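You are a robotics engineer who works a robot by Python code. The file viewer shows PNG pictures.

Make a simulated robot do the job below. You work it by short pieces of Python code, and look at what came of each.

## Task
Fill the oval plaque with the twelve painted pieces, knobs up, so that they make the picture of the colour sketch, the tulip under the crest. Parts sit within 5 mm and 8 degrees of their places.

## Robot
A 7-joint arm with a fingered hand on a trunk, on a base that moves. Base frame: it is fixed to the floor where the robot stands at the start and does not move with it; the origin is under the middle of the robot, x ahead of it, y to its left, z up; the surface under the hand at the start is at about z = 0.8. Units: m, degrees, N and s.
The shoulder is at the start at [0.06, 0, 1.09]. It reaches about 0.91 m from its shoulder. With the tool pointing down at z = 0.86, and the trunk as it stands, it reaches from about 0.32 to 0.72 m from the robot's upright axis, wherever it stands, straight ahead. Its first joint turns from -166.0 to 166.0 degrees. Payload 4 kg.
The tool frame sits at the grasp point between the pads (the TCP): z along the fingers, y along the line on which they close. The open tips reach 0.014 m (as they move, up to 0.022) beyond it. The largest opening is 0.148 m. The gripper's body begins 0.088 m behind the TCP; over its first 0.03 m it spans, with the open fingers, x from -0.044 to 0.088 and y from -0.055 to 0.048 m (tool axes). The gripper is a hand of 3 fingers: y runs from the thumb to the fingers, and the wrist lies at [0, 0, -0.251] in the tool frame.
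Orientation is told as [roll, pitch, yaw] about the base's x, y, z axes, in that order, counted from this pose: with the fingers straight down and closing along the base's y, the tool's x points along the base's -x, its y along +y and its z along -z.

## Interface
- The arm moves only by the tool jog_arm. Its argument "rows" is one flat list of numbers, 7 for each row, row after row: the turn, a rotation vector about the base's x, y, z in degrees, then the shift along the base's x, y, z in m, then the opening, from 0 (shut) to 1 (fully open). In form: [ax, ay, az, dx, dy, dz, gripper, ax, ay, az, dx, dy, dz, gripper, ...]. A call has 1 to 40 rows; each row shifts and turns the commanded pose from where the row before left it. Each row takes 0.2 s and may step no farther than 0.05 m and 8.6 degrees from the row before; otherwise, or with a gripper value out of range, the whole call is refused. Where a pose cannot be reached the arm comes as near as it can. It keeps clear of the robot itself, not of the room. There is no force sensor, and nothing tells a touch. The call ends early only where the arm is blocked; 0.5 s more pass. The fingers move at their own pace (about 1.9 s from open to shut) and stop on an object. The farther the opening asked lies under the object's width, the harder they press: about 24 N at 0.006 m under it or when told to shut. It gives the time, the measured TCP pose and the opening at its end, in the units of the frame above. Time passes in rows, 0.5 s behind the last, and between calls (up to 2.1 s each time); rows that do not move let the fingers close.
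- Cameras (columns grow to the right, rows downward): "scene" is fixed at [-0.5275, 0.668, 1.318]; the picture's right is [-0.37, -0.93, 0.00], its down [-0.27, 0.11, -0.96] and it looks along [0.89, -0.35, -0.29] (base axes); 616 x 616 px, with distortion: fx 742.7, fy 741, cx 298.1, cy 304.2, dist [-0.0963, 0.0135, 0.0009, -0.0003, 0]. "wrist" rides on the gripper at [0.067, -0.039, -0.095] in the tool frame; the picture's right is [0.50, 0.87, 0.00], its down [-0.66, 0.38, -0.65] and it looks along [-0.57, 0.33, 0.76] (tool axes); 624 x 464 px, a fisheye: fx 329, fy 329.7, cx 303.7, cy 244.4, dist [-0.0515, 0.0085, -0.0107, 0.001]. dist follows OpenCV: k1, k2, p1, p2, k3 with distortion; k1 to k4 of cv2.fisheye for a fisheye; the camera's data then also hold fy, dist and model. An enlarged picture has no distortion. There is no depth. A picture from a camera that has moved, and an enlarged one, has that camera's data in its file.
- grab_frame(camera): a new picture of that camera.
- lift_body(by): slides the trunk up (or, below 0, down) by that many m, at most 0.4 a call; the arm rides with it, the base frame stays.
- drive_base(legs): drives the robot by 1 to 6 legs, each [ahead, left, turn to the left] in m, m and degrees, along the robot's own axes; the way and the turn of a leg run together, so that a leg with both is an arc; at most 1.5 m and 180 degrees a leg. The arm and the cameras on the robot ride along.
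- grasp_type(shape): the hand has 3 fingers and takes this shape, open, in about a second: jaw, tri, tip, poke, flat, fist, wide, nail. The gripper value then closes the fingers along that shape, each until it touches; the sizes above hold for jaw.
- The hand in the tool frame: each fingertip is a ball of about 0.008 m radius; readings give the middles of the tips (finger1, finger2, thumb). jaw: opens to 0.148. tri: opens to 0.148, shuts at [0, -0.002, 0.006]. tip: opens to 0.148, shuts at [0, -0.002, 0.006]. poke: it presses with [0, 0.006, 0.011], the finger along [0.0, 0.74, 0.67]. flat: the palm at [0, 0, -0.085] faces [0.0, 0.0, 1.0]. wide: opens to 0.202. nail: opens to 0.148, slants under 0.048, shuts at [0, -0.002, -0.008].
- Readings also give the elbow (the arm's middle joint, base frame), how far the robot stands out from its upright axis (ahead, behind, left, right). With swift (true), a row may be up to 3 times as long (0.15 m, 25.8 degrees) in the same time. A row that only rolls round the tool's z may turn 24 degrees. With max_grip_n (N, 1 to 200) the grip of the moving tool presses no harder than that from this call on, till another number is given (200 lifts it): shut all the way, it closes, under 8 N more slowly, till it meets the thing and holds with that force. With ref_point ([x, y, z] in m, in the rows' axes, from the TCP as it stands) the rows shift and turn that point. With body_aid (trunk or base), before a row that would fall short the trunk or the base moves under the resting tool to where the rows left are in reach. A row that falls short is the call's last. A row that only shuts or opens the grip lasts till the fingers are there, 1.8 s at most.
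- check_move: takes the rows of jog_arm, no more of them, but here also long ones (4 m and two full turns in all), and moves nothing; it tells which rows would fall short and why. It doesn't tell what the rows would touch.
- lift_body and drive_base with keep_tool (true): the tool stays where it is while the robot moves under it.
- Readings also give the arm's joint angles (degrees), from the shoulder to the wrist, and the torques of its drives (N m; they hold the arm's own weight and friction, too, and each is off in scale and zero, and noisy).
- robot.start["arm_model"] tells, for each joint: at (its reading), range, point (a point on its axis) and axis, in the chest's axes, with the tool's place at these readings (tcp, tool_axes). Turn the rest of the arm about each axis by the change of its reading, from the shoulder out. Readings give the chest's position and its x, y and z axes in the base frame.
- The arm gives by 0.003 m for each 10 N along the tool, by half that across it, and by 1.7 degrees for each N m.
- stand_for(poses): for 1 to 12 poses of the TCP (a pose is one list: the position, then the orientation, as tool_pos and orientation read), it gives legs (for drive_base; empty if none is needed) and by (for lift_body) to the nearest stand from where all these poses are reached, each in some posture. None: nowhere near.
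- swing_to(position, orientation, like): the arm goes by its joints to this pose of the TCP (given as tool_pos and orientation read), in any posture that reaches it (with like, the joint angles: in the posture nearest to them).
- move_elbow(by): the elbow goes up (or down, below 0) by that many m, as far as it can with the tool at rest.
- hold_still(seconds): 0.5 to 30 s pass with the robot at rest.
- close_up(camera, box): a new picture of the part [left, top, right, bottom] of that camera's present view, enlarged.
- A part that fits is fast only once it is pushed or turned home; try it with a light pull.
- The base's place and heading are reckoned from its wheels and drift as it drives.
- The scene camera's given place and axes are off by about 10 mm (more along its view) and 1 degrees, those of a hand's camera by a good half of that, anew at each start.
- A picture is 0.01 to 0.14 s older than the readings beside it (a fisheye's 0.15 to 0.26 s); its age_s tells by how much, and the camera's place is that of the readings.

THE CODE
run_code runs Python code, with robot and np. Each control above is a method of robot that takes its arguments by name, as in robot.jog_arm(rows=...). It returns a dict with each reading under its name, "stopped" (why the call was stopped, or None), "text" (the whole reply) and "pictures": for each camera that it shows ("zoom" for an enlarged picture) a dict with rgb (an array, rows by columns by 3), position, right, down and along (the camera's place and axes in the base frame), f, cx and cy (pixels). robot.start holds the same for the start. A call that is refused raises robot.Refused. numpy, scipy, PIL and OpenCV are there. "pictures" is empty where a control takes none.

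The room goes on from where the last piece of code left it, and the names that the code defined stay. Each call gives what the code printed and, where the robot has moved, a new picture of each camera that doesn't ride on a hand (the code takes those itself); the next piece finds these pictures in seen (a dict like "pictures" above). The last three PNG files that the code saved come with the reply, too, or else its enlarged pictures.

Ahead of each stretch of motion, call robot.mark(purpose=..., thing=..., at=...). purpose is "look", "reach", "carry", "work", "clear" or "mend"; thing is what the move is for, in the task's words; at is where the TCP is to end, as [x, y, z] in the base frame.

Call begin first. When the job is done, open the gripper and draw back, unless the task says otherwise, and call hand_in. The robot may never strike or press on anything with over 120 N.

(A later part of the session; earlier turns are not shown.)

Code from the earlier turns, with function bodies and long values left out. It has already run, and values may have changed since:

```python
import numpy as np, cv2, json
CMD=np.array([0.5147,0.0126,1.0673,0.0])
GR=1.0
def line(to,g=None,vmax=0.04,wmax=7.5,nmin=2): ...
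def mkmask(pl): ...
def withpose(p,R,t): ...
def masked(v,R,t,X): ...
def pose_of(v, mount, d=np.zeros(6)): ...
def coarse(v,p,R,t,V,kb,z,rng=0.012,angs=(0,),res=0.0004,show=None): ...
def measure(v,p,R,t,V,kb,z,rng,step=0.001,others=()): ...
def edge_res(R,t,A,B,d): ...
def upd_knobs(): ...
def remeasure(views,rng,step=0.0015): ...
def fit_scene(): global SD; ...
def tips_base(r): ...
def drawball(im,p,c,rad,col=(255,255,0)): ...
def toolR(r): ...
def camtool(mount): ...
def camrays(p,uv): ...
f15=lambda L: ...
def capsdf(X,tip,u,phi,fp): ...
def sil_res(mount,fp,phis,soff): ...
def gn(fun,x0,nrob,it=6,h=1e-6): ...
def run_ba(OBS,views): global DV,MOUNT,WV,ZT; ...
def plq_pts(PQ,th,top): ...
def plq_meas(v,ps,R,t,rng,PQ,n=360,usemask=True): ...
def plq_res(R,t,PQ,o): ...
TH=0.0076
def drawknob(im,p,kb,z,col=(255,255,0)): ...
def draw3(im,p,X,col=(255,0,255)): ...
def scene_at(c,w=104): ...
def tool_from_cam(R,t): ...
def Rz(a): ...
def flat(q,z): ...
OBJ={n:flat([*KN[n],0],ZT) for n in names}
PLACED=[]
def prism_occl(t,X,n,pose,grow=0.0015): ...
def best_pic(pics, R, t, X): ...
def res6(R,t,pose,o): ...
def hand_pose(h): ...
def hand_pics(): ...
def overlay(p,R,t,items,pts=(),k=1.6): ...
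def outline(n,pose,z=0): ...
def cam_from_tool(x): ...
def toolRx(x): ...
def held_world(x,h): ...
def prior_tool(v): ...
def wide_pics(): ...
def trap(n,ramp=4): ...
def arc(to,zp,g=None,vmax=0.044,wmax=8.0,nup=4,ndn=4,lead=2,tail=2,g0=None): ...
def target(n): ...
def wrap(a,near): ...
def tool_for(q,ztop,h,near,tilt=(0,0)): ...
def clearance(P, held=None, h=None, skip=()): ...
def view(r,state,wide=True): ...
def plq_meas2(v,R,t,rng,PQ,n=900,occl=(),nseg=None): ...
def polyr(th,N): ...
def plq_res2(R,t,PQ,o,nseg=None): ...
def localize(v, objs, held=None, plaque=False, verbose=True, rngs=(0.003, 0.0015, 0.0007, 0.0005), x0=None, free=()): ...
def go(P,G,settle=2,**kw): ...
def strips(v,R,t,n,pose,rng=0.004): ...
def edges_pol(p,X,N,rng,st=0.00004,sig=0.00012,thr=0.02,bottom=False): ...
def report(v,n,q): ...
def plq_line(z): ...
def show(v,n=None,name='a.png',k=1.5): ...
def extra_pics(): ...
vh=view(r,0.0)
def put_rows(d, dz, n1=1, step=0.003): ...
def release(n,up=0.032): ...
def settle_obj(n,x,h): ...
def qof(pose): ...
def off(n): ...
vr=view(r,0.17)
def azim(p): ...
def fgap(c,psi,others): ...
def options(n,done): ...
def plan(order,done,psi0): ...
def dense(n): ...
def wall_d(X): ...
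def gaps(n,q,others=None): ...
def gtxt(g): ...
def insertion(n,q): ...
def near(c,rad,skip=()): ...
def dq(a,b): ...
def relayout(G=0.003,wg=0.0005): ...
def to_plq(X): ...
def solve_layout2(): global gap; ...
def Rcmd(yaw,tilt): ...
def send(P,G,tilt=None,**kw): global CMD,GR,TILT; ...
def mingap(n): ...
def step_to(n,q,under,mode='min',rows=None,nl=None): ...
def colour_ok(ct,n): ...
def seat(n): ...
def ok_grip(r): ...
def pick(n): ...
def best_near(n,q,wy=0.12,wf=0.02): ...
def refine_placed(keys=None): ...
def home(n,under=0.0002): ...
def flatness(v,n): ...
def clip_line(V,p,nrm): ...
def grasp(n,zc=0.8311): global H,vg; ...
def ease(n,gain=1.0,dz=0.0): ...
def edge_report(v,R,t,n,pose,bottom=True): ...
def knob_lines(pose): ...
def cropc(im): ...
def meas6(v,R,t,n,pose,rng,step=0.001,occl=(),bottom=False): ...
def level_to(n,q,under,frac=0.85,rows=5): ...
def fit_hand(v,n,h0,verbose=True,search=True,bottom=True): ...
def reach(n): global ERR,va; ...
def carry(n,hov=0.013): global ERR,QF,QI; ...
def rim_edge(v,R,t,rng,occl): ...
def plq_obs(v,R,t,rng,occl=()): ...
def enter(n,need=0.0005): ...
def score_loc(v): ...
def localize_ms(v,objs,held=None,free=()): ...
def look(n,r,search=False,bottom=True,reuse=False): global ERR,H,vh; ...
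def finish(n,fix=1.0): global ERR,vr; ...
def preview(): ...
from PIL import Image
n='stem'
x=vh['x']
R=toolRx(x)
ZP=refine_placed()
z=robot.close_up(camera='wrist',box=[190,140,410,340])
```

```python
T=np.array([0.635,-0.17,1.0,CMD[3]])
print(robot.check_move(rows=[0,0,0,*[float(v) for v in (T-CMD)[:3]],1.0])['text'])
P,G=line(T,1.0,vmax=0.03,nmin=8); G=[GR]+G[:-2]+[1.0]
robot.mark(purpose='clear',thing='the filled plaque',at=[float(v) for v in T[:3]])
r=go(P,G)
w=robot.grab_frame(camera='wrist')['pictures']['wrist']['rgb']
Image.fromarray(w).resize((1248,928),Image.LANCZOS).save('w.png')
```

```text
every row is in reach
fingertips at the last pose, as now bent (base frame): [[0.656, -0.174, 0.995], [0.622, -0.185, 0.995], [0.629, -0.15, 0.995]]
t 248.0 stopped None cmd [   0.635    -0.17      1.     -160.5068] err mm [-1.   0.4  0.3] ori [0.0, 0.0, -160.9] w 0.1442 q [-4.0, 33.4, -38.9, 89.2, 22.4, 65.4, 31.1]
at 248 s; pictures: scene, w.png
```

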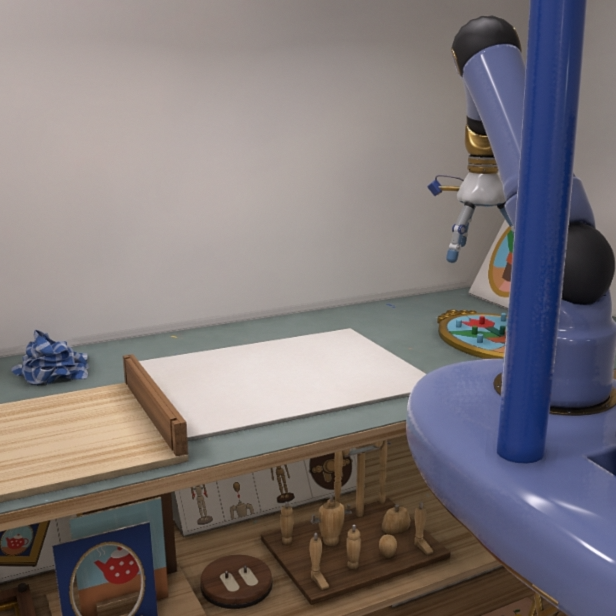

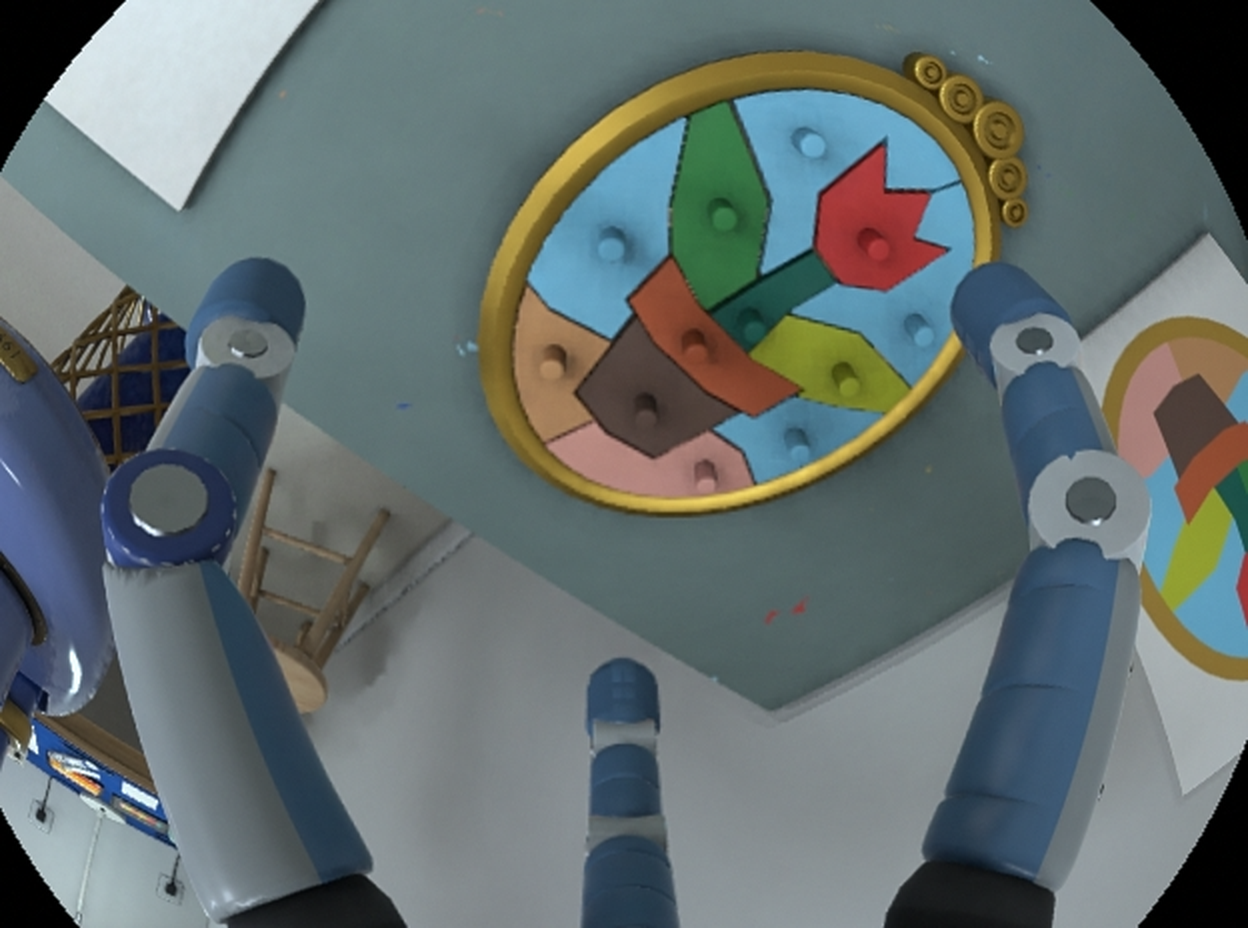

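```python
z=robot.close_up(camera='wrist',box=[230,10,530,275]); im=z['pictures']['zoom']['rgb']; print(im.shape)
Image.fromarray(im).resize((int(im.shape[1]*1.8),int(im.shape[0]*1.8)),Image.LANCZOS).save('z.png')
for m in PLACED: print(m,off(m))
```

```text
(624, 624, 3)
pot (array([ 0.32, -0.2 ]), np.float64(-0.43))
tan (array([0.04, 0.  ]), np.float64(-0.09))
pink (array([-0.03, -0.66]), np.float64(0.29))
bD (array([ 0.81, -0.4 ]), np.float64(-0.26))
bC (array([0.04, 0.99]), np.float64(-0.29))
rim (array([ 0.17, -0.18]), np.float64(0.37))
green (array([0.27, 0.35]), np.float64(0.25))
lime (array([ 0.07, -0.76]), np.float64(0.26))
bA (array([ 1.25, -0.21]), np.float64(-0.32))
bB (array([ 0.11, -0.41]), np.float64(-0.06))
red (array([ 0.65, -1.22]), np.float64(-0.23))
stem (array([-0.52, -1.31]), np.float64(0.59))
at 248 s; pictures: z.png
```

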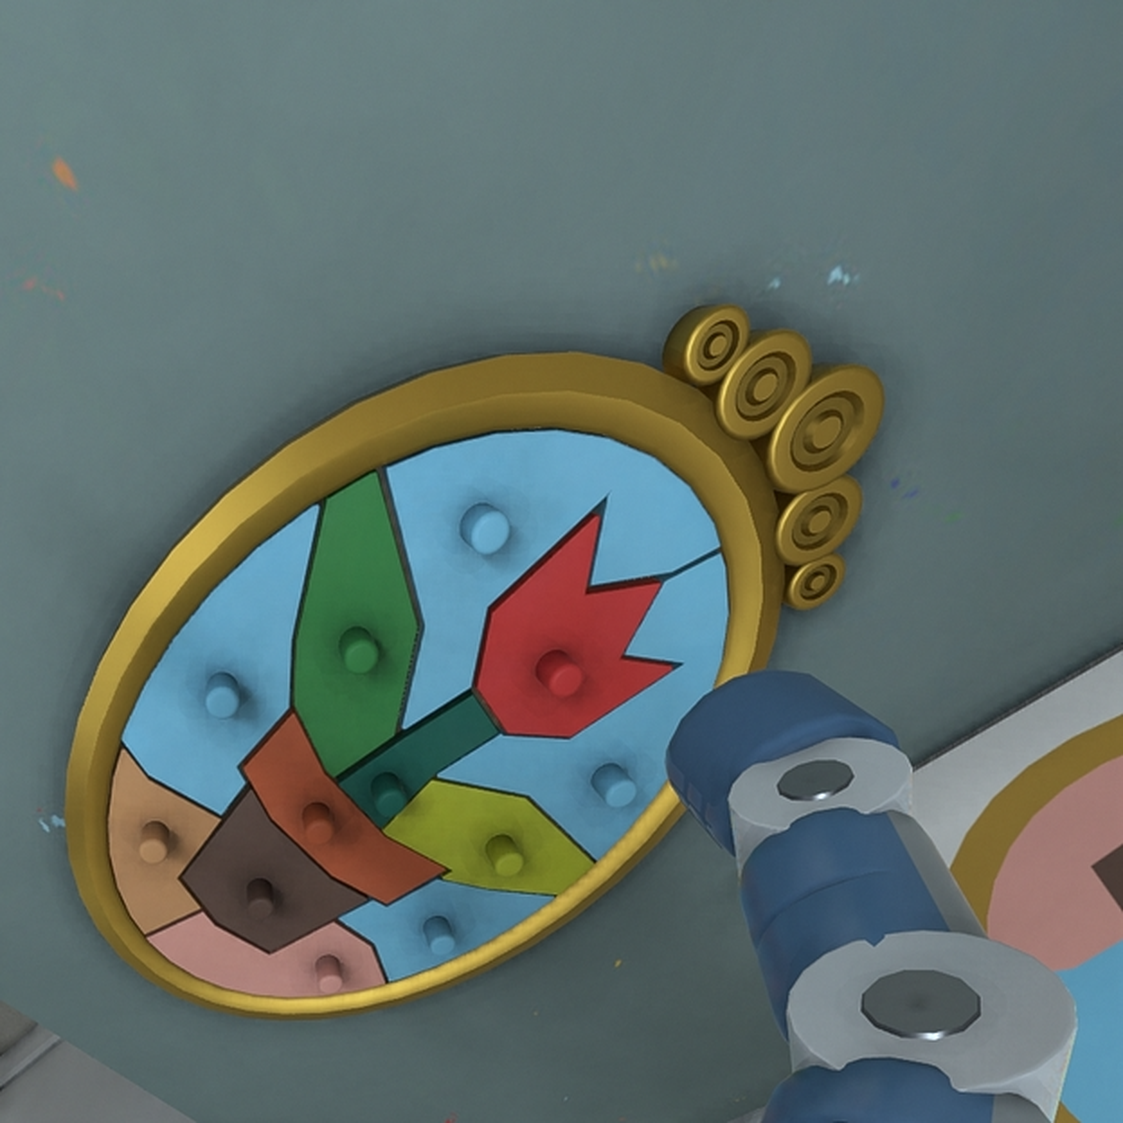

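Request:
hand_in()

```text
Handed in.
```

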